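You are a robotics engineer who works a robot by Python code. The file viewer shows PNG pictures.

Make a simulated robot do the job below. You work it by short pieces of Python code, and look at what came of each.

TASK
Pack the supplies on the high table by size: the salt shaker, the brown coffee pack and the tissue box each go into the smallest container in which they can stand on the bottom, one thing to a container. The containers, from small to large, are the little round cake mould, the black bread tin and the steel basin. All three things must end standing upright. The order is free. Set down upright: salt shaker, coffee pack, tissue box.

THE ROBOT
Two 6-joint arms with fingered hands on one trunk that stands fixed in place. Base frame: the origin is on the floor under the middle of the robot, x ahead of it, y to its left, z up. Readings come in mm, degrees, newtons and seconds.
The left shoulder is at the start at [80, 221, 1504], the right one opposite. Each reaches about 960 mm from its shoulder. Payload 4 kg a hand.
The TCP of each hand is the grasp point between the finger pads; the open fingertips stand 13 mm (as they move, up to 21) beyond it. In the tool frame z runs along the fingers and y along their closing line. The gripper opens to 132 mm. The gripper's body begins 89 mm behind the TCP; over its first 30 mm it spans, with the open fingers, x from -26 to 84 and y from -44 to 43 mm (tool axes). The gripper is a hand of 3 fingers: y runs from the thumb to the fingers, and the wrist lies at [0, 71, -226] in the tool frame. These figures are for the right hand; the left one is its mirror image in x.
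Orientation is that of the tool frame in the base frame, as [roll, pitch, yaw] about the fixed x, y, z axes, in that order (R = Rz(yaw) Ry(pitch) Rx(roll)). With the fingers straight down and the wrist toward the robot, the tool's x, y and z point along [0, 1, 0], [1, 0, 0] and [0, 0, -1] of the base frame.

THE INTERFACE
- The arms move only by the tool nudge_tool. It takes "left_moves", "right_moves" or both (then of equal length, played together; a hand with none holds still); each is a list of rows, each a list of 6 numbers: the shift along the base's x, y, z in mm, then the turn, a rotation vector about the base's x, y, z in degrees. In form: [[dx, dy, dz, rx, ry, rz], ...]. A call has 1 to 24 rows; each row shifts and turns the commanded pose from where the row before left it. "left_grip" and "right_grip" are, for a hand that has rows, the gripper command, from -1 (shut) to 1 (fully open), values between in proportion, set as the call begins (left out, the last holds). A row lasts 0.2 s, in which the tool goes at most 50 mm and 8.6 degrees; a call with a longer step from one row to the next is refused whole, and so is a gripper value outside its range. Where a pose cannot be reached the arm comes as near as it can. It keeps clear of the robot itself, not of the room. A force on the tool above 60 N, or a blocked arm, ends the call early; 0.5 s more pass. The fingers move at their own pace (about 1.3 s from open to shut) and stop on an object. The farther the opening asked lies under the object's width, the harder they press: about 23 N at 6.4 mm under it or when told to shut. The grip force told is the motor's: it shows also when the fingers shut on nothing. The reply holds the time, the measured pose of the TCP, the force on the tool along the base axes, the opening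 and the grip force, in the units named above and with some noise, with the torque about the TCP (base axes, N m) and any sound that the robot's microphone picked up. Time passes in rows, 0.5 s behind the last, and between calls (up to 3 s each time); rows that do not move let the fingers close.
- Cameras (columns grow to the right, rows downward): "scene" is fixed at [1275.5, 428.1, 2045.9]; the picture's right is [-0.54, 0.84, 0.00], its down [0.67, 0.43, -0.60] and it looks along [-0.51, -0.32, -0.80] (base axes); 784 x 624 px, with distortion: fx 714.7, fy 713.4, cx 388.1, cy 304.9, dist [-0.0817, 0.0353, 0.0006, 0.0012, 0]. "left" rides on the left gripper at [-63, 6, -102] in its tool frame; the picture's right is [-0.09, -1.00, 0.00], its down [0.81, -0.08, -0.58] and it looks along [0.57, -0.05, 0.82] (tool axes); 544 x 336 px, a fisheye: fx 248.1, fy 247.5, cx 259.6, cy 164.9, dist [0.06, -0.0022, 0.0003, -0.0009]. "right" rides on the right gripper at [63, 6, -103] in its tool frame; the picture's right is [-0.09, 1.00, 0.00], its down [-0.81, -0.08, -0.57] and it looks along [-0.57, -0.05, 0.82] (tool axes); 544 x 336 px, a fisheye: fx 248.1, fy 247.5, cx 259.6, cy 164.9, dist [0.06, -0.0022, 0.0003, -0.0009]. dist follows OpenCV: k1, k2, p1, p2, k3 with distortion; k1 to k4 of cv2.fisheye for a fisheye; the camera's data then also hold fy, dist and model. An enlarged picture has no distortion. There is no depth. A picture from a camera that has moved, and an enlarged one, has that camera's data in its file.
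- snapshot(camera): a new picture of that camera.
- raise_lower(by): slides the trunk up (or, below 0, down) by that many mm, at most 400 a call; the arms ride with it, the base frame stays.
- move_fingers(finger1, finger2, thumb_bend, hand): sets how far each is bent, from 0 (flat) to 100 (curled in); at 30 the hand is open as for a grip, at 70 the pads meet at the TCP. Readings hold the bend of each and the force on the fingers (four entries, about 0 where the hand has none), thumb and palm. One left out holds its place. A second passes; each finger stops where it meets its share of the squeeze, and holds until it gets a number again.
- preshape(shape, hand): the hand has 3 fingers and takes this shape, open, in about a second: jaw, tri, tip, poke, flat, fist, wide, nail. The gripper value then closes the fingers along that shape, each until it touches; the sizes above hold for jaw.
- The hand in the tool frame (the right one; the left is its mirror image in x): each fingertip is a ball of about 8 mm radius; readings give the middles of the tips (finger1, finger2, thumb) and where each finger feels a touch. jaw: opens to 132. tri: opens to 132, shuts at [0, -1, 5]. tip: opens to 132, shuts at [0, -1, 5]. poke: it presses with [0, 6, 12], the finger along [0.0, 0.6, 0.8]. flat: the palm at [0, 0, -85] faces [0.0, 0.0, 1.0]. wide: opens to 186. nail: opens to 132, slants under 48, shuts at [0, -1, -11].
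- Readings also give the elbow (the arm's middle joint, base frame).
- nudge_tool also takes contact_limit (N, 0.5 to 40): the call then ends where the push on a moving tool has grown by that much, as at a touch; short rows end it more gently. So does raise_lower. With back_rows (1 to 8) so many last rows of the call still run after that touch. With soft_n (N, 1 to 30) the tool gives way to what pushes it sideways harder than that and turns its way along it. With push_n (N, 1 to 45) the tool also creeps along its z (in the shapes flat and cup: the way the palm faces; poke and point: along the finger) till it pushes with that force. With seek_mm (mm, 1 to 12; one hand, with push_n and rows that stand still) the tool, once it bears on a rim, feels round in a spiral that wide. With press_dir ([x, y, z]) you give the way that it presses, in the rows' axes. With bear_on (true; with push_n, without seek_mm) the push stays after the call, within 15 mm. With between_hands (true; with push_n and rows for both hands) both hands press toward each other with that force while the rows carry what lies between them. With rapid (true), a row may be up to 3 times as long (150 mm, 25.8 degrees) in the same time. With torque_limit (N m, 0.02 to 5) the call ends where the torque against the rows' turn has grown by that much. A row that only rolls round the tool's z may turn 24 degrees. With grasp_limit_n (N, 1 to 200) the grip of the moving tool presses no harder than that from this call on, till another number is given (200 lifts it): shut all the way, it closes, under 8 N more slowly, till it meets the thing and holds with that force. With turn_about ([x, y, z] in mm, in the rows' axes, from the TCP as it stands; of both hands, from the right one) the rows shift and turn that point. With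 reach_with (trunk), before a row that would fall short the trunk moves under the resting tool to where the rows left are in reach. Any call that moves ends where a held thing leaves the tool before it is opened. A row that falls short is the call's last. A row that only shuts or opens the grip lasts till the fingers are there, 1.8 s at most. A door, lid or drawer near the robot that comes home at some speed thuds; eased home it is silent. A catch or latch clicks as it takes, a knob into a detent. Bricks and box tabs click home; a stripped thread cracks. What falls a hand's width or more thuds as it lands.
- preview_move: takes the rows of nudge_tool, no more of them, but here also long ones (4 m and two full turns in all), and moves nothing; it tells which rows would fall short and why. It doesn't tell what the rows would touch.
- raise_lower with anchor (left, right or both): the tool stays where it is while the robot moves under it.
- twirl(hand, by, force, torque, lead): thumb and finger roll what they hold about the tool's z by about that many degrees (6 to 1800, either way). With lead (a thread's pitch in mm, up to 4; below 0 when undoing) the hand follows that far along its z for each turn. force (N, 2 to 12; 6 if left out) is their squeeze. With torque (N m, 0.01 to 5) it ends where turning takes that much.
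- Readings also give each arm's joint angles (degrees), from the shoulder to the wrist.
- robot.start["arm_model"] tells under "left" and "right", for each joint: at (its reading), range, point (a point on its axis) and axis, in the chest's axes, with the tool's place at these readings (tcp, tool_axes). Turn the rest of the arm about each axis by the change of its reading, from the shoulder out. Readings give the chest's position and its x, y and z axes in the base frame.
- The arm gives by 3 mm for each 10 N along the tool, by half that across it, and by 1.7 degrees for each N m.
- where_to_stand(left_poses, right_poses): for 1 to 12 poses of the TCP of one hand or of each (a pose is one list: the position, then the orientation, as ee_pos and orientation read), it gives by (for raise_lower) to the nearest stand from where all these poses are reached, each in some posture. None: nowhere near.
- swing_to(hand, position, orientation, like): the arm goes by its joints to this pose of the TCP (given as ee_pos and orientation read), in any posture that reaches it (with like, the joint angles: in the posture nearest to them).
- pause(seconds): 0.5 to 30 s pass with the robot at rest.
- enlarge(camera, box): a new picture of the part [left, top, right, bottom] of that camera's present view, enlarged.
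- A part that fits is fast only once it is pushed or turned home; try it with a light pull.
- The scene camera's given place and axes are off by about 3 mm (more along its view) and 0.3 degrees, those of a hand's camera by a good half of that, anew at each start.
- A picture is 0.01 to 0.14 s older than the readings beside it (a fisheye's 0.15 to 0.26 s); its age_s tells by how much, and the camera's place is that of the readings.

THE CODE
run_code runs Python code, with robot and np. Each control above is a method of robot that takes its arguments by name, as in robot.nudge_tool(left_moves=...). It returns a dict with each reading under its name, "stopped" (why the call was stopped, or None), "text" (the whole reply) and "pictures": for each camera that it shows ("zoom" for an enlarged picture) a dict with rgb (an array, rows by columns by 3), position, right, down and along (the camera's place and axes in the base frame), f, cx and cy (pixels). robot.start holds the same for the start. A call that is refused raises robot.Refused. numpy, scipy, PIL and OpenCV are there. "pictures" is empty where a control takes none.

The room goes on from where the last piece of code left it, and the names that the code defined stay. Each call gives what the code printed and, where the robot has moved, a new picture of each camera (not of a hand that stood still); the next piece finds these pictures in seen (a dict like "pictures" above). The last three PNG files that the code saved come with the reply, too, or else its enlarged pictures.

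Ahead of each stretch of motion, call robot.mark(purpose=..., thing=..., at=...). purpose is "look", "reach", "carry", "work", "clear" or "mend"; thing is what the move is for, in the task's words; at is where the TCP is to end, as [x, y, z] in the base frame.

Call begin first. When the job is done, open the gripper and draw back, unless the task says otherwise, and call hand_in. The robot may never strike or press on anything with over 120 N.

Request:
begin()

```text
The code runs in /workdir/runs/start0.
time_s: 0.0
left_ee_pos: [529.4, 681.5, 1081.6]
left_orientation: [-180.0, 0.1, 90.0]
left_force: [0.3, 0.4, -0.4]
left_ft_torque: [0.03, 0.03, -0.01]
left_grip_width: 132.0
left_grasp_force: 0.0
left_shape: jaw
left_bend: [30.0, 30.0, 30.0]
left_finger forces: [0.1, 0.0, 0.1, 0.0, 0.0, 0.0]
left_fingertips: [[-12.1, 73.9, 5.0], [11.9, 73.9, 4.9], [0.6, -76.0, 4.0]]
left_joint angles: [41.8, 63.8, 0.0, 22.1, -28.1, -115.0, -47.2]
left_elbow: [343.5, 455.8, 1372.9]
right_ee_pos: [529.0, -682.4, 1084.0]
right_orientation: [-180.0, 0.0, 90.0]
right_force: [-0.5, -0.1, -1.5]
right_ft_torque: [0.01, -0.02, 0.0]
right_grip_width: 132.1
right_grasp_force: 0.1
right_shape: jaw
right_bend: [30.0, 30.0, 30.0]
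right_finger forces: [0.0, 0.0, 0.1, 0.0, 0.0, 0.0]
right_fingertips: [[12.1, 74.1, 5.2], [-11.9, 74.2, 4.7], [0.4, -75.7, 3.7]]
right_joint angles: [41.8, 63.5, 0.0, 23.1, -28.3, -115.6, -47.5]
right_elbow: [343.8, -457.5, 1368.8]
trunk travel left (down, up): [-756.0, 84.0]
chest position: [4.8, -0.1, 1503.8]
chest axes: [[1.0, 0.0, -0.0034], [0.0, 1.0, 0.0], [0.0034, 0.0, 1.0]]
at 0 s; pictures: scene, right, left
```

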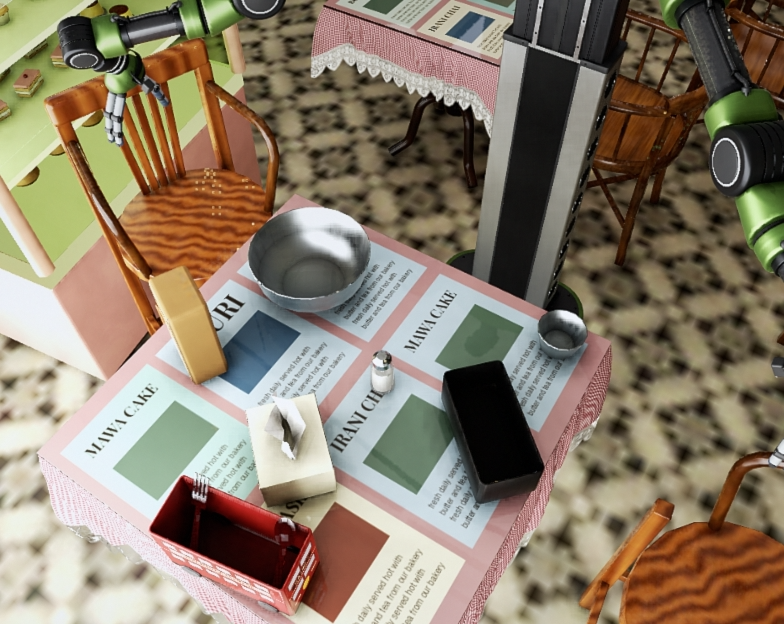

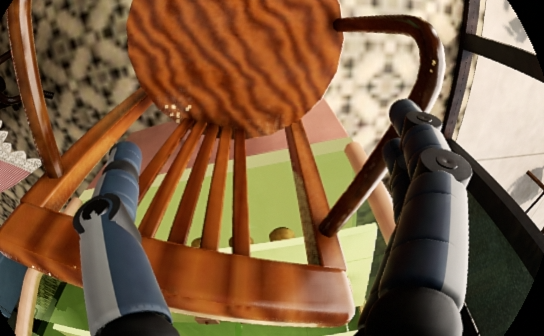

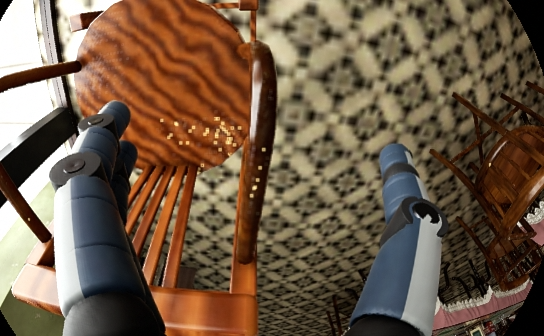

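```python
import json
print(robot.start.keys())
for k,v in robot.start.items():
    if k not in('pictures','text'): print(k, v)
s=robot.start['pictures']['scene']
print({k:v for k,v in s.items() if k!='rgb'})
from PIL import Image
z1=robot.enlarge(camera='scene',box=[120,170,400,420])
z2=robot.enlarge(camera='scene',box=[340,270,640,530])
z3=robot.enlarge(camera='scene',box=[130,370,380,620])
print({k:v for k,v in z1['pictures']['zoom'].items() if k!='rgb'}, z1['pictures']['zoom']['rgb'].shape)
```

```text
dict_keys(['stopped', 'text', 'time_s', 'left_ee_pos', 'left_orientation', 'left_force', 'left_ft_torque', 'left_grip_width', 'left_grasp_force', 'left_shape', 'left_bend', 'left_finger forces', 'left_fingertips', 'left_joint angles', 'left_elbow', 'right_ee_pos', 'right_orientation', 'right_force', 'right_ft_torque', 'right_grip_width', 'right_grasp_force', 'right_shape', 'right_bend', 'right_finger forces', 'right_fingertips', 'right_joint angles', 'right_elbow', 'trunk travel left (down, up)', 'chest position', 'chest axes', 'pictures', 'arm_model'])
stopped None
time_s 0.0
left_ee_pos [529.4, 681.5, 1081.6]
left_orientation [-180.0, 0.1, 90.0]
left_force [0.3, 0.4, -0.4]
left_ft_torque [0.03, 0.03, -0.01]
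left_grip_width 132.0
left_grasp_force 0.0
left_shape jaw
left_bend [30.0, 30.0, 30.0]
left_finger forces [0.1, 0.0, 0.1, 0.0, 0.0, 0.0]
left_fingertips [[-12.1, 73.9, 5.0], [11.9, 73.9, 4.9], [0.6, -76.0, 4.0]]
left_joint angles [41.8, 63.8, 0.0, 22.1, -28.1, -115.0, -47.2]
left_elbow [343.5, 455.8, 1372.9]
right_ee_pos [529.0, -682.4, 1084.0]
right_orientation [-180.0, 0.0, 90.0]
right_force [-0.5, -0.1, -1.5]
right_ft_torque [0.01, -0.02, 0.0]
right_grip_width 132.1
right_grasp_force 0.1
right_shape jaw
right_bend [30.0, 30.0, 30.0]
right_finger forces [0.0, 0.0, 0.1, 0.0, 0.0, 0.0]
right_fingertips [[12.1, 74.1, 5.2], [-11.9, 74.2, 4.7], [0.4, -75.7, 3.7]]
right_joint angles [41.8, 63.5, 0.0, 23.1, -28.3, -115.6, -47.5]
right_elbow [343.8, -457.5, 1368.8]
trunk travel left (down, up) [-756.0, 84.0]
chest position [4.8, -0.1, 1503.8]
chest axes [[1.0, 0.0, -0.0034], [0.0, 1.0, 0.0], [0.0034, 0.0, 1.0]]
arm_model {'left': {'at': [41.81, 63.85, 0.0, 22.09, -28.15, -115.0, -47.19], 'range': [[-107.0, 107.0], [-66.0, 124.0], [0.0, 0.0], [2.0, 147.0], [-164.0, 164.0], [-115.0, 115.0], [-172.0, 172.0]], 'point': [[74.6, 220.8, 104.0], [74.9, 220.8, 0.4], [150.4, 288.2, -48.9], [338.7, 456.4, -129.9], [418.3, 527.4, -175.3], [591.2, 682.0, -191.2], [546.5, 682.0, -245.0]], 'axis': [[-0.0034, 0.0, 1.0], [0.6666, -0.7454, 0.0022], [0.0, 0.0, 0.0], [0.6666, -0.7454, 0.0022], [-0.7437, -0.665, 0.0683], [0.5645, -0.6795, -0.4686], [0.6388, 0.0001, 0.7693]], 'slides': [False, False, False, False, False, False, False], 'tcp': [521.7, 682.0, -417.1], 'tool_axes': [[-0.0001, 1.0, -0.0001], [1.0, 0.0001, 0.0051], [0.0051, -0.0001, -1.0]]}, 'right': {'at': [41.81, 63.45, 0.0, 23.13, -28.26, -115.57, -47.52], 'range': [[-107.0, 107.0], [-66.0, 124.0], [0.0, 0.0], [2.0, 147.0], [-164.0,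 164.0], [-115.0, 115.0], [-172.0, 172.0]], 'point': [[74.6, -220.8, 104.0], [74.9, -220.8, 0.4], [150.1, -287.9, -49.6], [338.1, -455.7, -132.4], [418.0, -527.1, -176.5], [591.1, -681.8, -189.8], [546.4, -681.8, -243.7]], 'axis': [[0.0034, 0.0, -1.0], [-0.6666, -0.7454, -0.0022], [0.0, 0.0, 0.0], [-0.6666, -0.7454, -0.0022], [0.7443, -0.6654, -0.0571], [-0.5677, -0.6753, 0.4708], [-0.6386, 0.0003, -0.7695]], 'slides': [False, False, False, False, False, False, False], 'tcp': [521.6, -681.7, -415.8], 'tool_axes': [[0.0001, 1.0, 0.0003], [1.0, -0.0001, 0.0055], [0.0055, 0.0003, -1.0]]}}
{'position': array([1275.5,  428.1, 2045.9]), 'right': array([-0.5376,  0.8432,  0.    ]), 'down': array([ 0.672 ,  0.4285, -0.604 ]), 'along': array([-0.5093, -0.3247, -0.797 ]), 'f': 714.7, 'cx': 388.1, 'cy': 304.9, 'fy': 713.4, 'dist': array([-0.0817,  0.0353,  0.0006,  0.0012,  0.    ]), 'model': 'radial', 'age_s': 0.088}
{'position': array([1275.5,  428.1, 2045.9]), 'right': array([-0.5376,  0.8432,  0.    ]), 'down': array([ 0.672 ,  0.4285, -0.604 ]), 'along': array([-0.5093, -0.3247, -0.797 ]), 'f': 1771.6, 'cx': 714.7, 'cy': 340.0, 'age_s': 0.088} (630, 784, 3)
at 0 s; pictures: 002_zoom.png, 003_zoom.png, 004_zoom.png
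```

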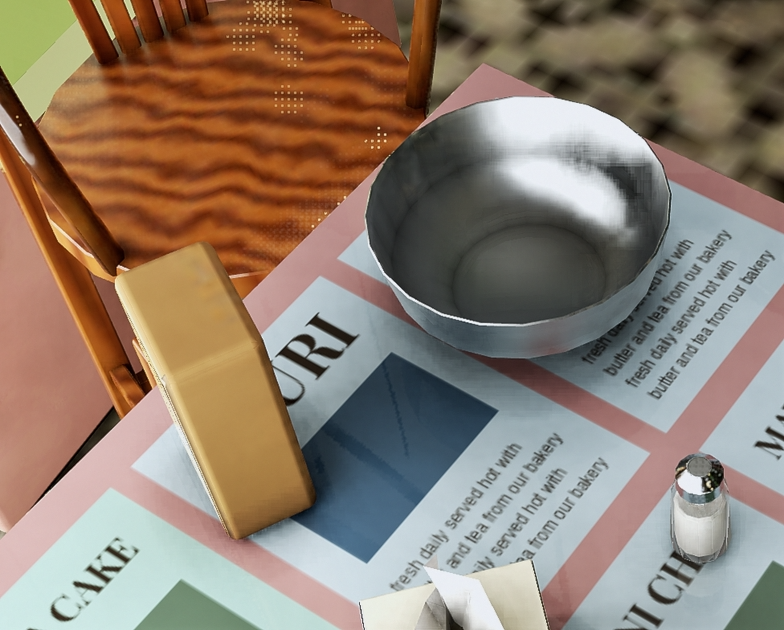

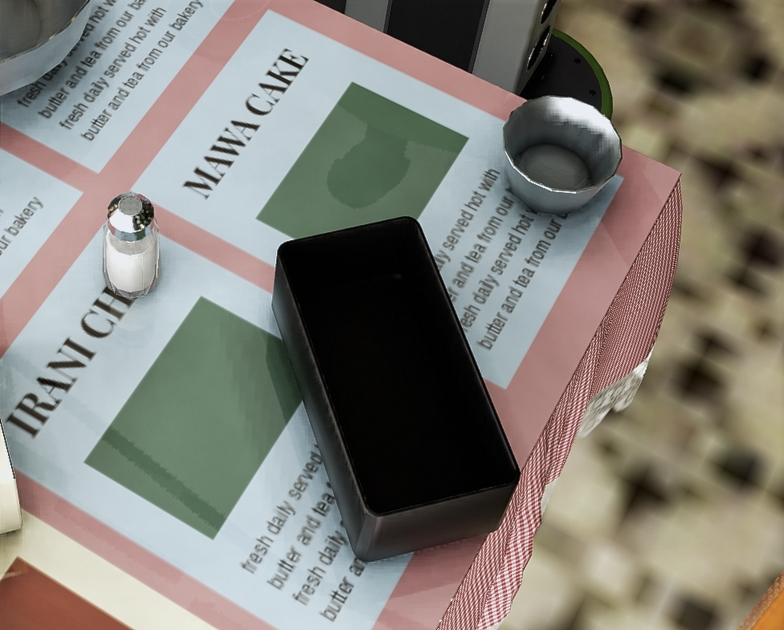

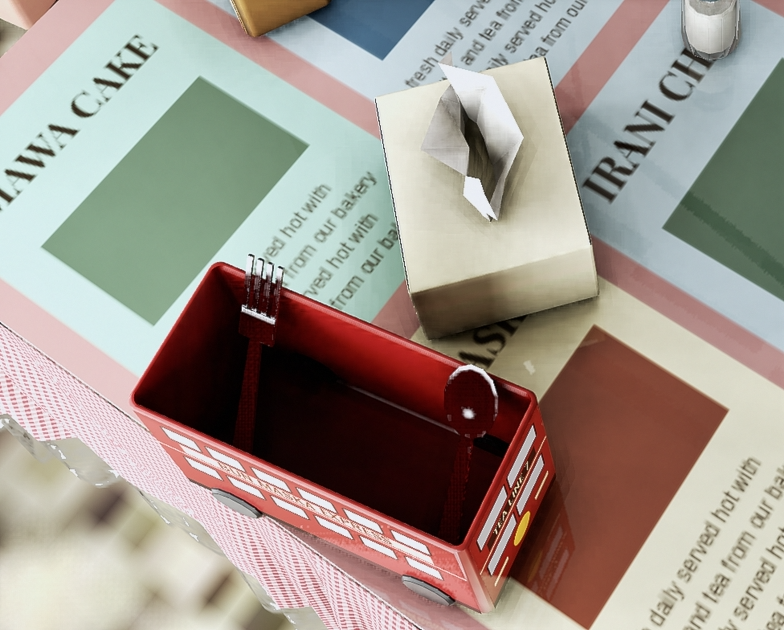

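```python
import cv2
def ray(p,u,v):
    f=p['f']; fy=p.get('fy',f)
    K=np.array([[f,0,p['cx']],[0,fy,p['cy']],[0,0,1.]])
    pt=np.array([[[u,v]]],float)
    m=p.get('model')
    if m=='radial': x,y=cv2.undistortPoints(pt,K,np.array(p['dist'],float))[0,0]
    elif m is None: x,y=(u-p['cx'])/f,(v-p['cy'])/fy
    else: x,y=cv2.fisheye.undistortPoints(pt,K,np.array(p['dist'],float)[:4])[0,0]
    d=x*np.array(p['right'])+y*np.array(p['down'])+np.array(p['along'])
    return np.array(p['position'],float), d/np.linalg.norm(d)
def onz(p,u,v,z):
    o,d=ray(p,u,v); return o+d*(z-o[2])/d[2]
def proj(p,X):
    X=np.atleast_2d(np.array(X,float))-p['position']
    c=np.stack([X@p['right'],X@p['down'],X@p['along']],1)
    f=p['f']; fy=p.get('fy',f)
    K=np.array([[f,0,p['cx']],[0,fy,p['cy']],[0,0,1.]])
    m=p.get('model')
    if m=='radial': return cv2.projectPoints(c,np.zeros(3),np.zeros(3),K,np.array(p['dist'],float))[0][:,0]
    if m is None: return np.stack([f*c[:,0]/c[:,2]+p['cx'],fy*c[:,1]/c[:,2]+p['cy']],1)
    r=np.hypot(c[:,0],c[:,1]); th=np.arctan2(r,c[:,2]); k=p['dist']
    td=th*(1+k[0]*th**2+k[1]*th**4+k[2]*th**6+k[3]*th**8)
    return np.stack([f*td*c[:,0]/r+p['cx'],fy*td*c[:,1]/r+p['cy']],1)
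def tri(*rays):
    A=np.zeros((3,3));b=np.zeros(3)
    for o,d in rays:
        M=np.eye(3)-np.outer(d,d);A+=M;b+=M@o
    X=np.linalg.solve(A,b)
    return X,[float(np.linalg.norm(np.cross(X-o,d))) for o,d in rays]
np.set_printoptions(precision=1,suppress=True)
S0=robot.start['pictures']['scene']
Z1,Z2,Z3=[z['pictures']['zoom'] for z in (z1,z2,z3)]
for zt in (700,750,800,850,900):
    print(zt,[onz(S0,*uv,zt)[:2] for uv in [(296,194),(611,343),(38,453)]])
for c in ('left','right'):
    print({k:(np.round(v,3).tolist() if k!='model' else v) for k,v in robot.start['pictures'][c].items() if k!='rgb'})
a=robot.enlarge(camera='right',box=[0,80,140,240])
b=robot.enlarge(camera='scene',box=[0,0,260,200])
c=robot.enlarge(camera='left',box=[400,60,544,336])
```

```text
700 [array([ 232.4, -530.8]), array([233.8, 368.2]), array([1134., -527.])]
750 [array([ 271.2, -495.2]), array([272.5, 370.4]), array([1139.2, -491.5])]
800 [array([ 309.9, -459.6]), array([311.2, 372.6]), array([1144.5, -456. ])]
850 [array([ 348.7, -424. ]), array([349.9, 374.9]), array([1149.7, -420.5])]
900 [array([ 387.4, -388.3]), array([388.6, 377.1]), array([1155. , -385.1])]
{'position': [537.7, 619.3, 1187.1], 'right': [-0.996, -0.091, 0.001], 'down': [-0.074, 0.815, 0.574], 'along': [-0.054, 0.572, -0.818], 'f': 248.1, 'cx': 259.6, 'cy': 164.9, 'fy': 247.5, 'dist': [0.06, -0.002, 0.0, -0.001], 'model': 'fisheye', 'age_s': 0.237}
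{'position': [532.8, -619.8, 1185.4], 'right': [0.996, -0.093, -0.003], 'down': [-0.075, -0.814, 0.576], 'along': [-0.056, -0.573, -0.817], 'f': 248.1, 'cx': 259.6, 'cy': 164.9, 'fy': 247.5, 'dist': [0.06, -0.002, 0.0, -0.001], 'model': 'fisheye', 'age_s': 0.24}
at 0 s; pictures: 005_zoom.png, 006_zoom.png, 007_zoom.png
```

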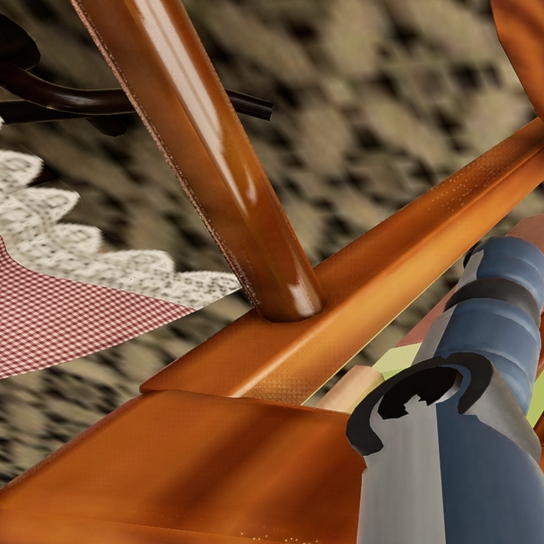

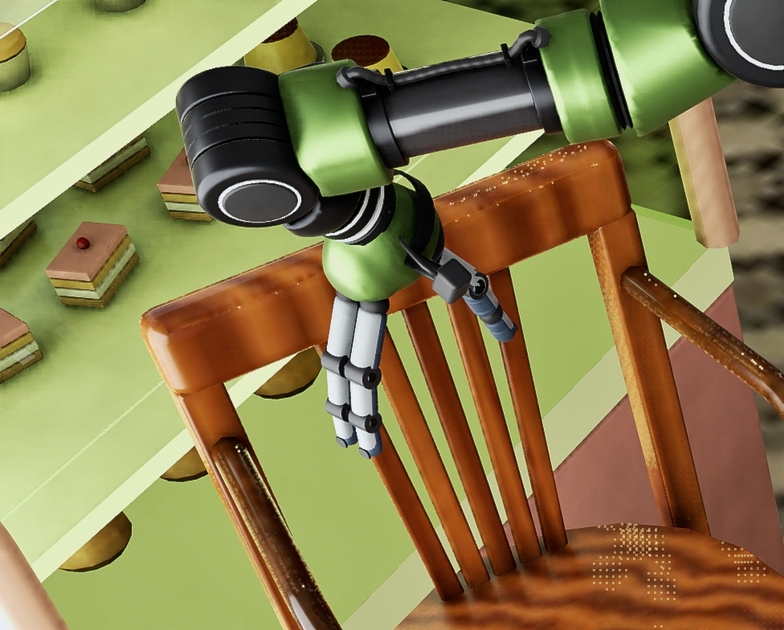

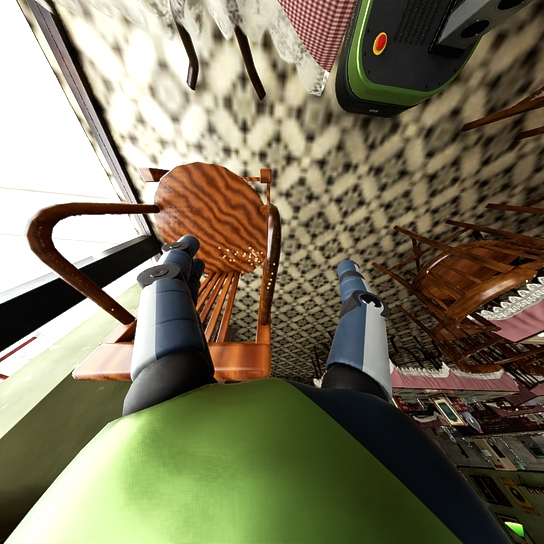

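```python
def zoom(cam,box): return robot.enlarge(camera=cam,box=box)['pictures']['zoom']
Zc=zoom('scene',[125,255,265,395])
Zt=zoom('scene',[220,380,360,520])
Zb=zoom('scene',[235,195,385,325])
```

```text
at 0 s; pictures: 008_zoom.png, 009_zoom.png, 010_zoom.png
```

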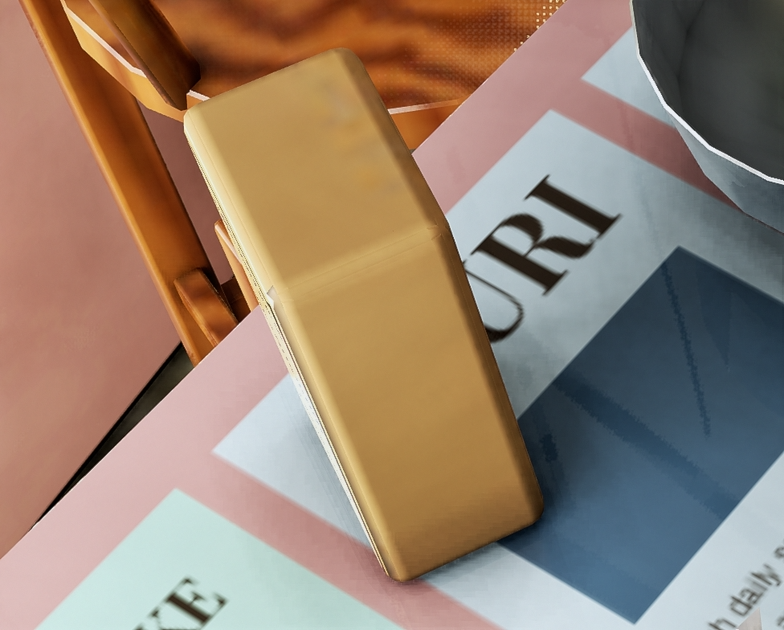

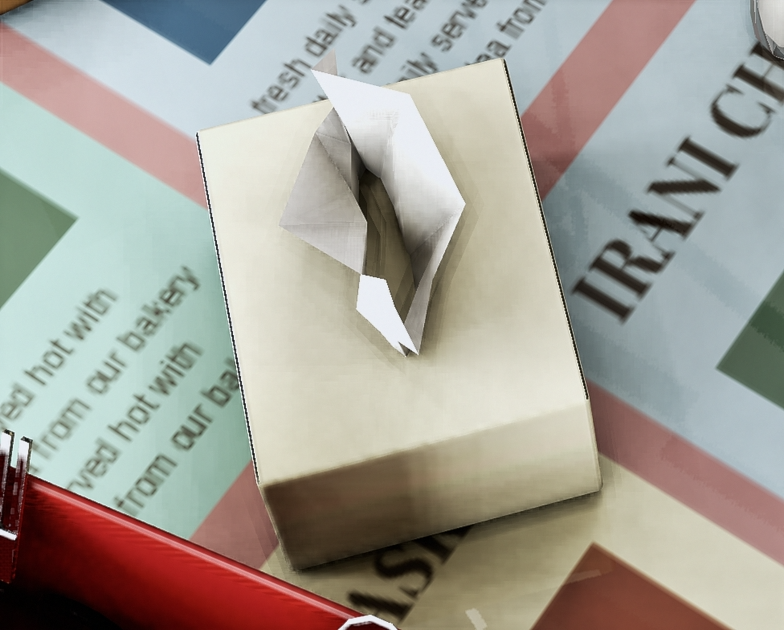

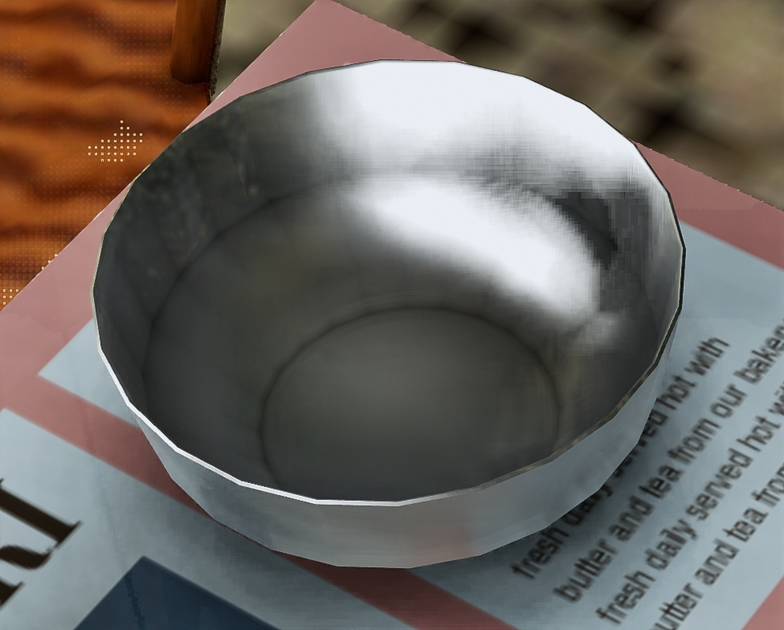

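```python
Zs=zoom('scene',[335,330,435,410])
Zm=zoom('scene',[512,295,612,375])
Zn=zoom('scene',[410,350,580,510])
g=Zn['rgb'].astype(float)/255
Image.fromarray((np.clip(g**0.4,0,1)*255).astype(np.uint8)).save('tin.png')
Image.fromarray(Zs['rgb']).save('s.png');Image.fromarray(Zm['rgb']).save('m.png')
```

```text
at 0 s; pictures: tin.png, s.png, m.png
```

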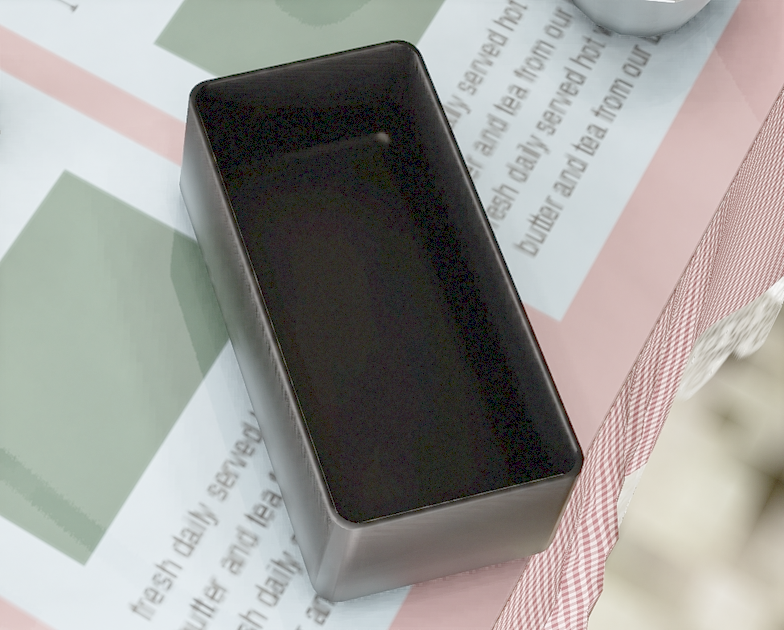

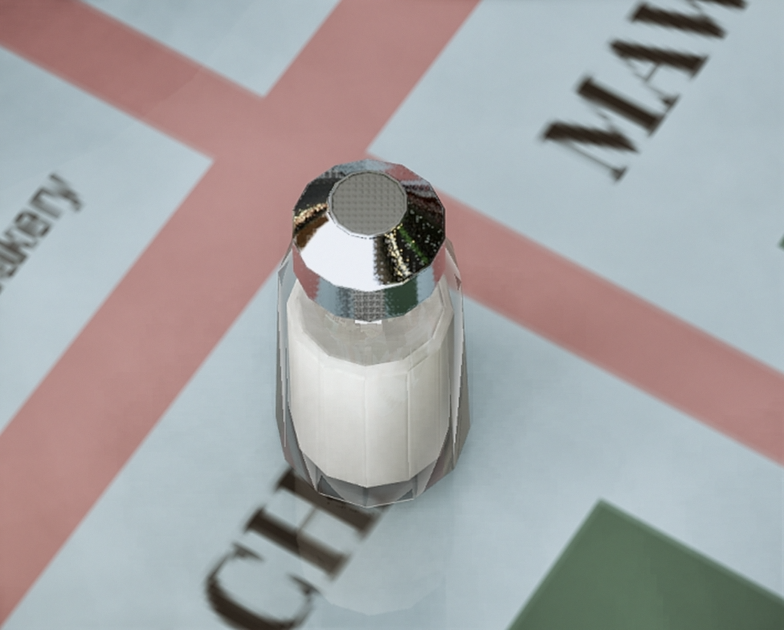

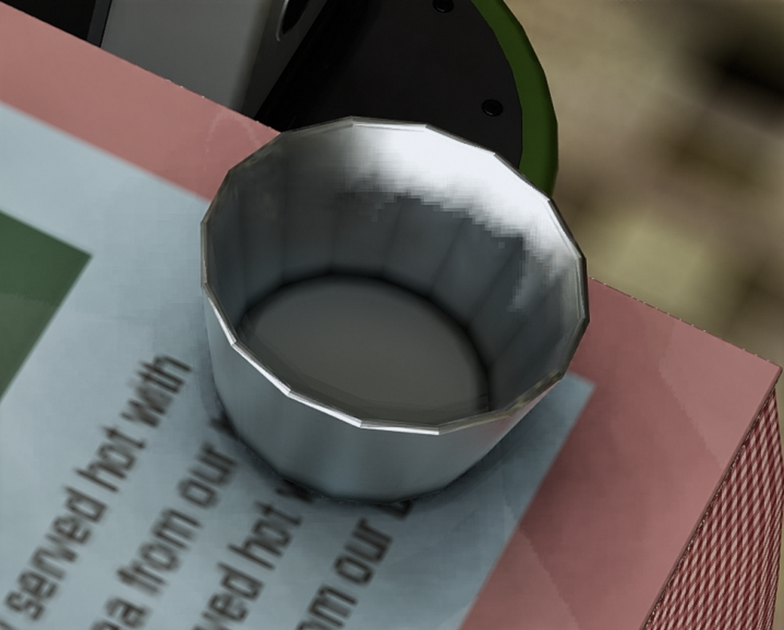

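```python
from scipy.optimize import least_squares
def vert_h(p,top,bot,zt):
    B=onz(p,*bot,zt)
    r=least_squares(lambda h:(proj(p,[B+[0,0,h[0]]])[0]-top),[50.])
    return B,r.x[0],r.fun
def circ(P):
    P=np.array(P)[:,:2]
    A=np.c_[2*P,np.ones(len(P))]; s=np.linalg.lstsq(A,(P**2).sum(1),rcond=None)[0]
    return s[:2],np.sqrt(s[2]+s[:2]@s[:2])
def rect(P):
    P=np.array(P); c=P.mean(0)
    e=[P[(i+1)%4]-P[i] for i in range(4)]
    return c,[round(float(np.linalg.norm(x)),1) for x in e],[round(float(np.degrees(np.arctan2(x[1],x[0]))),1) for x in e]
basin_rim=[(378,61),(458,62),(530,80),(595,108),(637,145),(671,193),(685,252),(681,313),(653,372),(611,422),(548,464),(476,491),(397,504),(318,502),(243,481),(180,450),(131,404),(101,352),(92,293),(101,233),(131,179),(181,133),(238,98),(304,72)]
basin_bot=[(261,430),(275,375),(320,330),(370,311),(420,306),(480,320),(530,355),(555,400),(558,440),(270,478)]
mould_rim=[(352,118),(427,125),(497,154),(553,201),(585,260),(588,322),(560,378),(509,417),(437,433),(361,425),(289,394),(234,346),(203,287),(202,224),(228,170),(283,133)]
mould_bot=[(240,325),(270,291),(320,274),(370,274),(420,292),(465,328),(490,375),(492,405)]
def measure(zt):
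    print('--- zt',zt)
    B,h,e=vert_h(Zt,(261,488),(295,571),zt); print('tissue',B,h,e)
    B,h2,e=vert_h(Zt,(588,399),(601,490),zt); print('tissue',B,h2,e)
    print(rect([onz(Zt,*p,zt+(h+h2)/2) for p in [(197,133),(506,57),(588,399),(261,488)]]))
    B,h,e=vert_h(Zc,(272,297),(394,586),zt); print('coffee',B,h,e)
    B,h2,e=vert_h(Zc,(453,226),(547,520),zt); print('coffee',B,h2,e)
    print(rect([onz(Zc,*p,zt+(h+h2)/2) for p in [(180,111),(351,42),(453,226),(272,297)]]))
    for hh in (60,70,80):
        print('tin',hh,rect([onz(Zn,*p,zt+hh) for p in [(186,84),(410,36),(587,473),(338,530)]]))
    print('tin base',[onz(Zn,*p,zt) for p in [(178,190),(320,606),(549,551)]])
    cb,rb=circ([onz(Zb,*p,zt+3) for p in basin_bot]);print('basin bottom',cb,rb)
    for hh in (70,80,90,100): print('basin',hh,circ([onz(Zb,*p,zt+hh) for p in basin_rim]))
    cb,rb=circ([onz(Zm,*p,zt+3) for p in mould_bot]);print('mould bottom',cb,rb)
    for hh in (40,50,60): print('mould',hh,circ([onz(Zm,*p,zt+hh) for p in mould_rim]))
    cb,rb=circ([onz(Zs,*p,zt) for p in [(285,460),(320,495),(368,507),(415,498),(452,470),(468,430)]]);print('salt bottom',cb,rb)
    for hh in (70,80,90): print('salt top',hh,onz(Zs,367,203,zt+hh))
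measure(850)
```

```text
--- zt 850
tissue [997.2   2.9 850. ] 82.9847089834571 [ 3.8 -1.4]
tissue [905.7  84.6 850. ] 86.15849518540654 [-0.2  0. ]
(array([900.6, -13.4, 934.6]), [125.5, 152.8, 124.1, 153.6], [138.5, 47.7, -41.1, -131.8])
coffee [ 879.9 -269.9  850. ] 214.8680713519365 [-0.1  0. ]
coffee [ 818.2 -235.7  850. ] 214.30559086559776 [-4.5  1.5]
(array([ 824. , -300.3, 1064.6]), [71.8, 109.0, 72.4, 106.3], [152.7, 63.3, -29.5, -117.0])
tin 60 (array([665.8, 258.6, 910. ]), [113.6, 233.4, 114.0, 232.2], [136.5, 46.4, -44.2, -133.7])
tin 70 (array([671.2, 260.1, 920. ]), [112.6, 231.4, 113.0, 230.1], [136.5, 46.4, -44.2, -133.7])
tin 80 (array([676.5, 261.6, 930. ]), [111.6, 229.3, 112.0, 228.1], [136.5, 46.4, -44.2, -133.7])
tin base [array([647.5, 147. , 850. ]), array([797.2, 306.4, 850. ]), array([718.8, 381.5, 850. ])]
basin bottom [ 547.  -228.4] 66.85911521343458
basin 70 (array([ 523.8, -247.6]), np.float64(129.6008347182972))
basin 80 (array([ 530.5, -241.6]), np.float64(128.44974816782047))
basin 90 (array([ 537.2, -235.6]), np.float64(127.29866161734174))
basin 100 (array([ 543.9, -229.6]), np.float64(126.1475750668665))
mould bottom [410.6 284.1] 33.852167497716614
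mould 40 (array([402.5, 282.1]), np.float64(49.520843795657065))
mould 50 (array([410.1, 283.3]), np.float64(49.09242573357853))
mould 60 (array([417.6, 284.6]), np.float64(48.664007671502645))
salt bottom [679.5  34.9] 23.864525189590754
salt top 70 [663.7  23.9 920. ]
salt top 80 [669.1  27.5 930. ]
salt top 90 [674.5  31.1 940. ]
at 0 s; pictures: none, as the robot has not moved
```

```python
from scipy.spatial.transform import Rotation as Rot
AM=robot.start['arm_model']
def fk(hand,q,cz=1503.8,full=False):
    m=AM[hand]; R=np.eye(3); t=np.zeros(3); pts=[]
    for i in range(7):
        p=np.array(m['point'][i]); pts.append(R@p+t)
        a=np.array(m['axis'][i])
        if not a.any(): continue
        Ri=Rot.from_rotvec(a/np.linalg.norm(a)*np.radians(q[i]-m['at'][i])).as_matrix()
        t=t+R@(p-Ri@p); R=R@Ri
    C=np.array(robot.start['chest axes']).T; c0=np.array([4.8,-0.1,cz])
    P=C@(R@np.array(m['tcp'])+t)+c0; RR=C@R@np.array(m['tool_axes']).T
    if full: return P,RR,[C@p+c0 for p in pts]
    return P,RR
IDX=[0,1,3,4,5,6]
def ik(hand,P,R,q0,cz=1503.8):
    rg=np.array(AM[hand]['range'])[IDX]
    def f(x):
        q=np.zeros(7);q[IDX]=x; p,r=fk(hand,q,cz)
        return np.r_[p-P,Rot.from_matrix(r@R.T).as_rotvec()*300]
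    x0=np.clip(np.array(q0,float)[IDX],rg[:,0]+1e-3,rg[:,1]-1e-3)
    s=least_squares(f,x0,bounds=(rg[:,0],rg[:,1]),max_nfev=60)
    q=np.zeros(7);q[IDX]=s.x
    return q,float(np.linalg.norm(s.fun))
def ik_all(hand,P,R,cz,n=14):
    rng=np.random.default_rng(0); rg=np.array(AM[hand]['range']); out=[]
    for i in range(n):
        q,e=ik(hand,np.array(P,float),R,rng.uniform(rg[:,0],rg[:,1]),cz)
        if e<1 and not any(np.abs(q-o).max()<3 for o in out): out.append(q)
    return out
def toolR(ydeg,tilt=0,roll=0):
    # closing line (thumb->fingers) at heading ydeg; tilt about it; roll about tool x
    y=np.array([np.cos(np.radians(ydeg)),np.sin(np.radians(ydeg)),0]); z=np.array([0,0,-1.]); x=np.cross(y,z)
    return np.c_[x,y,z]@Rot.from_euler('y',tilt,degrees=True).as_matrix()@Rot.from_euler('x',roll,degrees=True).as_matrix()
def rpy(R): return Rot.from_matrix(R).as_euler('xyz',degrees=True)
def Rof(o): return Rot.from_euler('xyz',o,degrees=True).as_matrix()
print(fk('left',robot.start['left_joint angles']))
print(toolR(138.5,-30)[:,2].round(2).tolist())
for cz in (1504,1250):
  for yd in (0,45,90,135,180,225,270,315):
    print(cz,yd,'salt',ik_all('left',[680,35,915],toolR(yd),cz,8),'| mould',ik_all('left',[410,284,918],toolR(yd),cz,8))
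```

```text
(array([ 525.1,  681.4, 1084.4]), array([[ 0.,  1.,  0.],
       [ 1., -0., -0.],
       [-0.,  0., -1.]]))
[0.33, 0.37, -0.87]
1504 0 salt [] | mould []
1504 45 salt [] | mould []
1504 90 salt [array([ -10.9,   44.4,    0. ,   31.1, -138.4,   72. ,  -91.3])] | mould [array([  22.1,   -3.9,    0. ,  102.9, -140.4,  111. , -101.3])]
1504 135 salt [array([ -13.9,   31.6,    0. ,   54. , -155.3,   52.6,  -40.5])] | mould [array([  22. ,  -12.1,    0. ,  110.8, -143.4,   82.4,  -66.6])]
1504 180 salt [array([-19.3,  30.4,   0. ,  56.1, 163.7,  49.2,  25.9]), array([ -19.3,   30.4,    0. ,   56.1,  -16.3,  -49.2, -154.1])] | mould []
1504 225 salt [array([-23.2,  39.8,   0. ,  39.6, 139.9,  68. ,  79.9]), array([ -23.2,   39.8,    0. ,   39.6,  -40.1,  -68. , -100.1])] | mould [array([  2.7, -15.4,   0. , 113.6, 152.4,  68.8,  45.6]), array([   2.7,  -15.4,    0. ,  113.6,  -27.6,  -68.8, -134.4])]
1504 270 salt [] | mould [array([ -1.3,  -7.8,   0. , 106.8, 139.6,  97.7,  85.1]), array([ -1.3,  -7.8,   0. , 106.8, -40.4, -97.7, -94.8])]
1504 315 salt [] | mould []
1250 0 salt [] | mould []
1250 45 salt [] | mould []
1250 90 salt [array([ -10.9,   45. ,    0. ,   73.3, -139.2,  104.9,  -63.5])] | mould []
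1250 135 salt [array([ -13.9,   38.4,    0. ,   85.8, -160.6,   88.6,  -25.3])] | mould []
1250 180 salt [array([ -19.3,   37.6,    0. ,   87.3,  -12.3,  -86.6, -164.2])] | mould []
1250 225 salt [array([-23.2,  43. ,   0. ,  77.1, 142.7, 100.2,  54.7]), array([ -23.2,   43. ,    0. ,   77.1,  -37.3, -100.2, -125.3])] | mould [array([  2.7,   3.6,   0. , 143.2, 152.1, 112.4,  23.5]), array([   2.7,    3.6,    0. ,  143.2,  -27.9, -112.4, -156.5])]
1250 270 salt [] | mould []
1250 315 salt [] | mould []
at 0 s; pictures: none, as the robot has not moved
```

```python
qr=[0,40,0,50,-40,-70,-100]
for cz in (1504,1400,1300,1200):
    for name,P,yd,ts in [('coffee',[824,-300,1025],152,(0,-15,-25)),('tin',[650,240,1030],136.4,(-15,-25,-35)),('tin up',[650,240,1150],136.4,(-15,-25,-35)),('tissue',[895,-19,905],138.5,(-25,-30,-35,-40,-45)),('basin',[546,-229,940],138.5,(-30,-40))]:
        o=[]
        for t in ts:
            q,e=ik('right',np.array(P,float),toolR(yd,t),qr,cz); o.append((t,round(e),q[IDX].round().astype(int).tolist()))
        print(cz,name,o)
```

```text
1504 coffee [(0, 7, [4, 64, 12, -24, -40, -142]), (-15, 0, [8, 54, 31, -2, -42, -154]), (-25, 0, [12, 50, 36, 11, -41, -160])]
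1504 tin [(-15, 0, [-44, 57, 25, -42, -71, -76]), (-25, 0, [-44, 44, 47, -42, -71, -76]), (-35, 0, [-44, 37, 58, -43, -66, -71])]
1504 tin up [(-15, 0, [-44, 55, 50, -39, -88, -91]), (-25, 0, [-44, 46, 64, -39, -85, -88]), (-35, 0, [-44, 39, 73, -39, -79, -84])]
1504 tissue [(-25, 95, [-14, 54, 12, -49, -27, -77]), (-30, 89, [-14, 53, 12, -52, -23, -72]), (-35, 84, [-13, 52, 12, -55, -20, -66]), (-40, 81, [-12, 51, 12, -61, -16, -58]), (-45, 78, [-12, 50, 12, -71, -13, -45])]
1504 basin [(-30, 0, [8, -6, 104, -3, -49, -134]), (-40, 0, [12, -9, 103, 10, -41, -140])]
1400 coffee [(0, 0, [4, 58, 40, -17, -62, -153]), (-15, 0, [8, 52, 51, -2, -61, -155]), (-25, 0, [12, 49, 55, 9, -59, -156])]
1400 tin [(-15, 0, [-44, 54, 48, -40, -87, -90]), (-25, 0, [-44, 46, 62, -39, -83, -87]), (-35, 0, [-44, 39, 72, -40, -77, -82])]
1400 tin up [(-15, 0, [-44, 61, 56, -40, -97, -99]), (-25, 0, [-44, 53, 69, -39, -94, -96]), (-35, 0, [-44, 46, 79, -39, -89, -92])]
1400 tissue [(-25, 51, [-14, 61, 12, -39, -34, -89]), (-30, 43, [-13, 60, 12, -39, -30, -86]), (-35, 36, [-13, 60, 12, -39, -25, -83]), (-40, 31, [-12, 58, 12, -41, -21, -79]), (-45, 27, [-11, 57, 12, -44, -16, -73])]
1400 basin [(-30, 0, [8, -3, 119, -2, -67, -135]), (-40, 0, [12, -7, 118, 8, -58, -137])]
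1300 coffee [(0, 0, [4, 63, 48, -16, -74, -157]), (-15, 0, [8, 57, 58, -2, -73, -155]), (-25, 0, [12, 54, 62, 8, -71, -154])]
1300 tin [(-15, 0, [-44, 59, 55, -40, -96, -98]), (-25, 0, [-44, 51, 69, -39, -93, -95]), (-35, 0, [-44, 45, 78, -39, -87, -90])]
1300 tin up [(-15, 0, [-44, 70, 54, -41, -104, -104]), (-25, 0, [-44, 62, 69, -40, -101, -102]), (-35, 0, [-44, 55, 80, -39, -97, -98])]
1300 tissue [(-25, 22, [-14, 69, 12, -32, -41, -98]), (-30, 12, [-13, 68, 12, -30, -37, -97]), (-35, 3, [-13, 67, 12, -29, -33, -95]), (-40, 0, [-12, 60, 25, -23, -34, -99]), (-45, 0, [-11, 55, 33, -20, -33, -99])]
1300 basin [(-30, 0, [8, 4, 129, -2, -85, -136]), (-40, 0, [12, 0, 130, 7, -76, -134])]
1200 coffee [(0, 0, [4, 71, 48, -15, -82, -159]), (-15, 0, [8, 66, 58, -2, -82, -155]), (-25, 0, [12, 63, 63, 7, -80, -152])]
1200 tin [(-15, 0, [-44, 68, 55, -41, -103, -103]), (-25, 0, [-44, 60, 69, -40, -100, -101]), (-35, 0, [-44, 53, 80, -39, -95, -97])]
1200 tin up [(-15, 0, [-44, 82, 46, -41, -106, -107]), (-25, 0, [-44, 74, 63, -41, -106, -106]), (-35, 0, [-44, 67, 76, -40, -102, -103])]
1200 tissue [(-25, 5, [-14, 77, 12, -27, -50, -105]), (-30, 0, [-13, 68, 28, -22, -53, -108]), (-35, 0, [-13, 63, 38, -19, -53, -108]), (-40, 0, [-12, 58, 45, -16, -52, -108]), (-45, 0, [-11, 55, 50, -14, -49, -107])]
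1200 basin [(-30, 0, [8, 17, 135, -2, -103, -137]), (-40, 0, [12, 12, 137, 7, -95, -132])]
at 0 s; pictures: none, as the robot has not moved
```

```python
from scipy.spatial.transform import Slerp
last=dict(robot.start)
def cur(hand): return np.array(last[hand+'_ee_pos'],float),Rof(last[hand+'_orientation'])
def upd(r):
    for k,v in r.items():
        if k!='pictures': last[k]=v
    return r
def show(r,hand):
    print('stopped:',r['stopped'],'t',r['time_s'])
    for k in ('ee_pos','orientation','force','ft_torque','grip_width','grasp_force','finger forces','fingertips','joint angles'):
        print(' ',k,r.get(hand+'_'+k))
    print('  chest',r.get('chest position'))
def ease(n,a=0.25):
    t=(np.arange(n)+0.5)/n; v=np.minimum(1,np.minimum(t,1-t)/a); s=np.r_[0,np.cumsum(v)]; return s/s[-1]
def bez(ctrl,s):
    P=[np.array(c,float) for c in ctrl]
    while len(P)>1: P=[(1-s)*a+s*b for a,b in zip(P[:-1],P[1:])]
    return P[0]
def poses_bez(ctrl,R0,R1,n,rs=(0,1),a=0.25):
    u=np.linspace(0,1,400); pts=np.array([bez(ctrl,x) for x in u]); L=np.r_[0,np.cumsum(np.linalg.norm(np.diff(pts,axis=0),axis=1))]
    s=ease(n,a); rv=Rot.from_matrix(R1@R0.T).as_rotvec(); out=[]
    for x in s:
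        p=bez(ctrl,np.interp(x*L[-1],L,u)) if L[-1]>1e-6 else pts[0]
        w=np.clip((x-rs[0])/(rs[1]-rs[0]),0,1)
        out.append((p,Rot.from_rotvec(rv*w).as_matrix()@R0))
    return out
def rows_of(ps):
    return [[round(float(v),3) for v in np.r_[b[0]-a[0],np.degrees(Rot.from_matrix(b[1]@a[1].T).as_rotvec())]] for a,b in zip(ps[:-1],ps[1:])]
def check(hand,ps,cz=None,q=None,verbose=True):
    cz=cz or last['chest position'][2]; q=np.array(last[hand+'_joint angles']) if q is None else q
    for i,(p,R) in enumerate(ps):
        q,e=ik(hand,p,R,q,cz)
        if verbose and (i%3==0 or e>1 or i==len(ps)-1): print(i,p.round(),q[IDX].round(),round(e,1))
    rw=np.array(rows_of(ps)); print('max step',np.linalg.norm(rw[:,:3],axis=1).max().round(1),np.linalg.norm(rw[:,3:],axis=1).max().round(1))
    return q
p0,R0=cur('left')
psL=poses_bez([p0,[560,450,1150],[650,200,1170],[675,70,1120]],R0,toolR(225),22)
check('left',psL)
print(robot.preview_move(left_moves=rows_of(psL))['text'])
```

```text
0 [ 529.  682. 1082.] [  42.   68.   12.  -27. -110.  -44.] 1.2
2 [ 531.  668. 1085.] [  40.   73.    2.  -27. -106.  -44.] 4.8
3 [ 534.  651. 1090.] [  39.   73.    2.  -28. -106.  -46.] 14.9
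4 [ 537.  628. 1096.] [  37.   74.    2.  -30. -106.  -49.] 28.4
5 [ 543.  598. 1104.] [  34.   74.    2.  -32. -106.  -53.] 44.7
6 [ 550.  561. 1113.] [  30.   74.    2.  -33. -106.  -58.] 62.9
7 [ 558.  524. 1120.] [  26.   74.    2.  -35. -106.  -62.] 79.0
8 [ 566.  487. 1127.] [  22.   75.    2.  -36. -105.  -66.] 92.9
9 [ 575.  450. 1133.] [  18.   75.    2.  -38. -104.  -70.] 104.4
10 [ 584.  413. 1138.] [  14.   75.    2.  -39. -103.  -74.] 113.5
11 [ 594.  376. 1142.] [   9.   75.    2.  -39. -102.  -77.] 120.1
12 [ 604.  338. 1145.] [   5.   76.    2.  -40. -100.  -81.] 124.2
13 [ 614.  301. 1147.] [  1.  76.   2. -40. -98. -84.] 126.0
14 [ 625.  264. 1148.] [ -3.  76.   2. -40. -95. -87.] 125.5
15 [ 635.  227. 1147.] [ -7.  76.   2. -40. -92. -90.] 122.9
16 [ 645.  190. 1145.] [-10.  76.   2. -40. -89. -94.] 118.3
17 [ 655.  153. 1141.] [-14.  76.   2. -40. -85. -97.] 112.0
18 [ 663.  123. 1135.] [ -16.   76.    2.  -40.  -81. -100.] 105.7
19 [ 669.   99. 1130.] [ -18.   76.    2.  -39.  -78. -102.] 100.1
20 [ 672.   83. 1125.] [ -20.   75.    2.  -39.  -76. -104.] 95.9
21 [ 674.   73. 1121.] [ -20.   75.    2.  -39.  -75. -105.] 93.4
22 [ 675.   70. 1120.] [ -21.   75.    2.  -39.  -74. -105.] 92.5
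max step 38.6 8.2
left hand would fall short: row 2, 3, 4, 5, 6, 7, 8, 9, 10, 11, 12, 13, 14, 15, 16, 17, 18, 19, 20, 22 (row 2: joint 5 at its end (1 is at the shoulder); short by 11.0 mm and 2.0 degrees; another posture of the arm reaches the last pose; with reach_with the robot looks for a place from which the rows are in reach)
left fingertips at the last pose, as now bent (base frame): [[611.0, 26.0, 1117.0], [628.0, 9.0, 1117.0], [725.0, 123.0, 1118.0]]
at 0 s; pictures: scene
```

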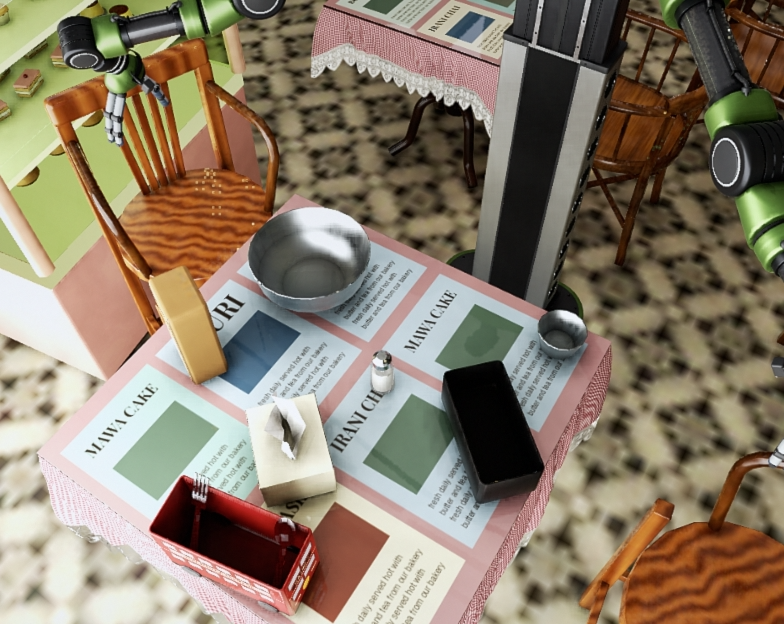

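```python
def ik(hand,P,R,q0,cz=1503.8):
    rg=np.array(AM[hand]['range'])[IDX].copy(); rg[2,0]=13
    def f(x):
        q=np.zeros(7);q[IDX]=x; p,r=fk(hand,q,cz)
        return np.r_[p-P,Rot.from_matrix(r@R.T).as_rotvec()*300]
    x0=np.array(q0,float)[IDX]; x0[2]=max(x0[2],25)
    x0=np.clip(x0,rg[:,0]+1e-3,rg[:,1]-1e-3)
    s=least_squares(f,x0,bounds=(rg[:,0],rg[:,1]),max_nfev=80)
    q=np.zeros(7);q[IDX]=s.x
    return q,float(np.linalg.norm(s.fun))
def poses_joint(hand,P1,R1,n,cz=None,qmid=None,a=0.25,qg=None):
    cz=cz or last['chest position'][2]
    p0,R0=cur(hand); q0=np.array(last[hand+'_joint angles'])
    q1,e=ik(hand,np.array(P1,float),R1,q0 if qg is None else qg,cz); print('goal',q1,e)
    pf,Rf=fk(hand,q0,cz); dp=p0-pf; dr=Rot.from_matrix(R0@Rf.T).as_rotvec()
    ctrl=[q0,q1] if qmid is None else [q0,(q0+q1)/2+qmid,q1]
    out=[]
    for s in ease(n,a):
        p,R=fk(hand,bez(ctrl,s),cz); out.append((p+dp*(1-s),Rot.from_rotvec(dr*(1-s)).as_matrix()@R))
    return out
psL=poses_joint('left',[665,55,1090],toolR(225),24,qg=[-23,40,0,40,-40,-68,-100],qmid=np.array([0,-10,0,20,0,0,0]))
check('left',psL)
for p,R in psL[::3]: print(p,R[:,2].round(2).tolist())
print(robot.preview_move(left_moves=rows_of(psL))['text'])
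```

```text
goal [ -21.9   35.1    0.    77.5  -36.3  -93.6 -121.7] 7.75010132617102e-13
0 [ 529.  682. 1082.] [  42.   68.   13.  -27. -111.  -44.] 1.3
1 [ 532.  679. 1081.] [  41.   68.   13.  -27. -110.  -45.] 1.1
3 [ 555.  662. 1079.] [  39.   65.   18.  -28. -111.  -48.] 0.0
6 [ 621.  593. 1074.] [  31.   58.   34.  -29. -110.  -59.] 0.0
9 [ 680.  484. 1073.] [  20.   51.   48.  -31. -107.  -71.] 0.0
12 [ 709.  368. 1076.] [  10.   45.   59.  -32. -104.  -84.] 0.0
15 [ 712.  255. 1080.] [  -1.   40.   67.  -34. -100.  -97.] 0.0
18 [ 695.  150. 1085.] [ -11.   37.   74.  -35.  -97. -109.] 0.0
21 [ 673.   78. 1089.] [ -19.   36.   77.  -36.  -94. -119.] 0.0
24 [ 665.   55. 1090.] [ -22.   35.   78.  -36.  -94. -122.] 0.0
max step 41.9 7.7
[ 529.4  681.5 1081.6] [-0.0, -0.0, -1.0]
[ 555.   661.9 1078.8] [0.03, -0.0, -1.0]
[ 620.6  592.5 1073.8] [0.1, -0.02, -0.99]
[ 680.1  484.  1073. ] [0.15, -0.07, -0.99]
[ 708.9  368.4 1075.9] [0.14, -0.12, -0.98]
[ 711.7  255.4 1080.3] [0.09, -0.12, -0.99]
[ 695.   150.4 1085.1] [0.04, -0.09, -1.0]
[ 673.4   78.  1088.8] [0.01, -0.03, -1.0]
[ 665.   55. 1090.] [-0.0, 0.0, -1.0]
every row is in reach
left fingertips at the last pose, as now bent (base frame): [[601.0, 10.0, 1088.0], [618.0, -7.0, 1088.0], [715.0, 107.0, 1089.0]]
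at 0 s; pictures: scene
```

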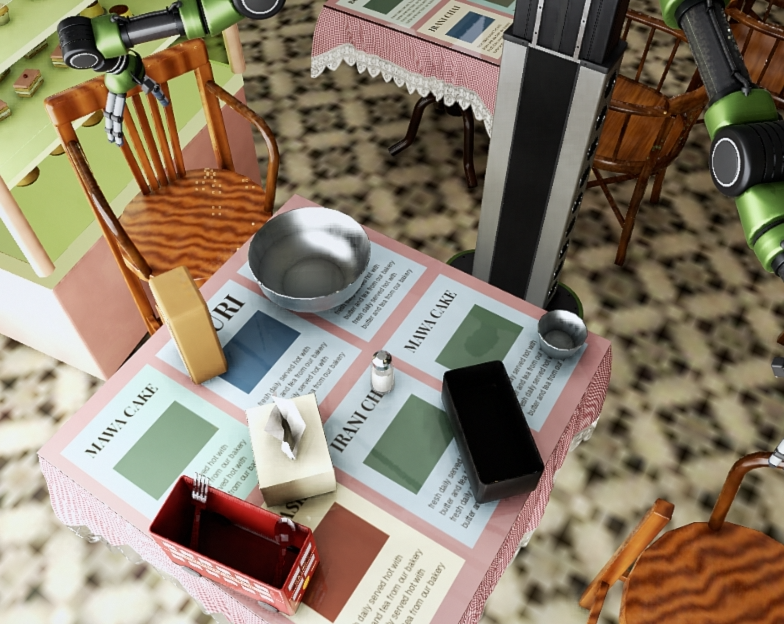

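```python
psL=poses_joint('left',[672,50,1100],toolR(225),24,qg=[-23,40,0,40,-40,-68,-100],qmid=np.array([0,-6,0,26,0,0,0]))
print([p.round().tolist() for p,R in psL[::3]])
pv=robot.preview_move(left_moves=rows_of(psL))['text']; print(pv)
if 'every row is in reach' in pv:
    robot.mark(purpose='reach',thing='salt shaker',at=[680,35,915])
    r=upd(robot.nudge_tool(left_moves=rows_of(psL),left_grip=0.45)); show(r,'left')
```

```text
goal [ -22.1   37.     0.    76.   -36.4  -94.  -121.7] 6.911894288713711e-13
[[529.0, 682.0, 1082.0], [559.0, 665.0, 1085.0], [635.0, 601.0, 1098.0], [703.0, 492.0, 1114.0], [735.0, 372.0, 1123.0], [736.0, 254.0, 1124.0], [713.0, 145.0, 1116.0], [683.0, 72.0, 1105.0], [672.0, 50.0, 1100.0]]
every row is in reach
left fingertips at the last pose, as now bent (base frame): [[608.0, 6.0, 1097.0], [625.0, -11.0, 1097.0], [722.0, 102.0, 1098.0]]
stopped: None t 6.0
  ee_pos [667.6, 49.6, 1102.2]
  orientation [-179.9, -0.3, -45.0]
  force [0.9, -0.3, 0.5]
  ft_torque [0.01, -0.01, 0.02]
  grip_width 95.9
  grasp_force 0.1
  finger forces [0.0, 0.0, 0.0, 0.0, 0.0, 0.0]
  fingertips [[-11.6, 55.7, 4.7], [11.6, 56.2, 5.0], [0.0, -55.8, 5.5]]
  joint angles [-22.2, 35.8, 0.0, 79.0, -36.4, -95.1, -122.5]
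  chest [4.1, -2.8, 1503.5]
at 6 s; pictures: scene, left
```

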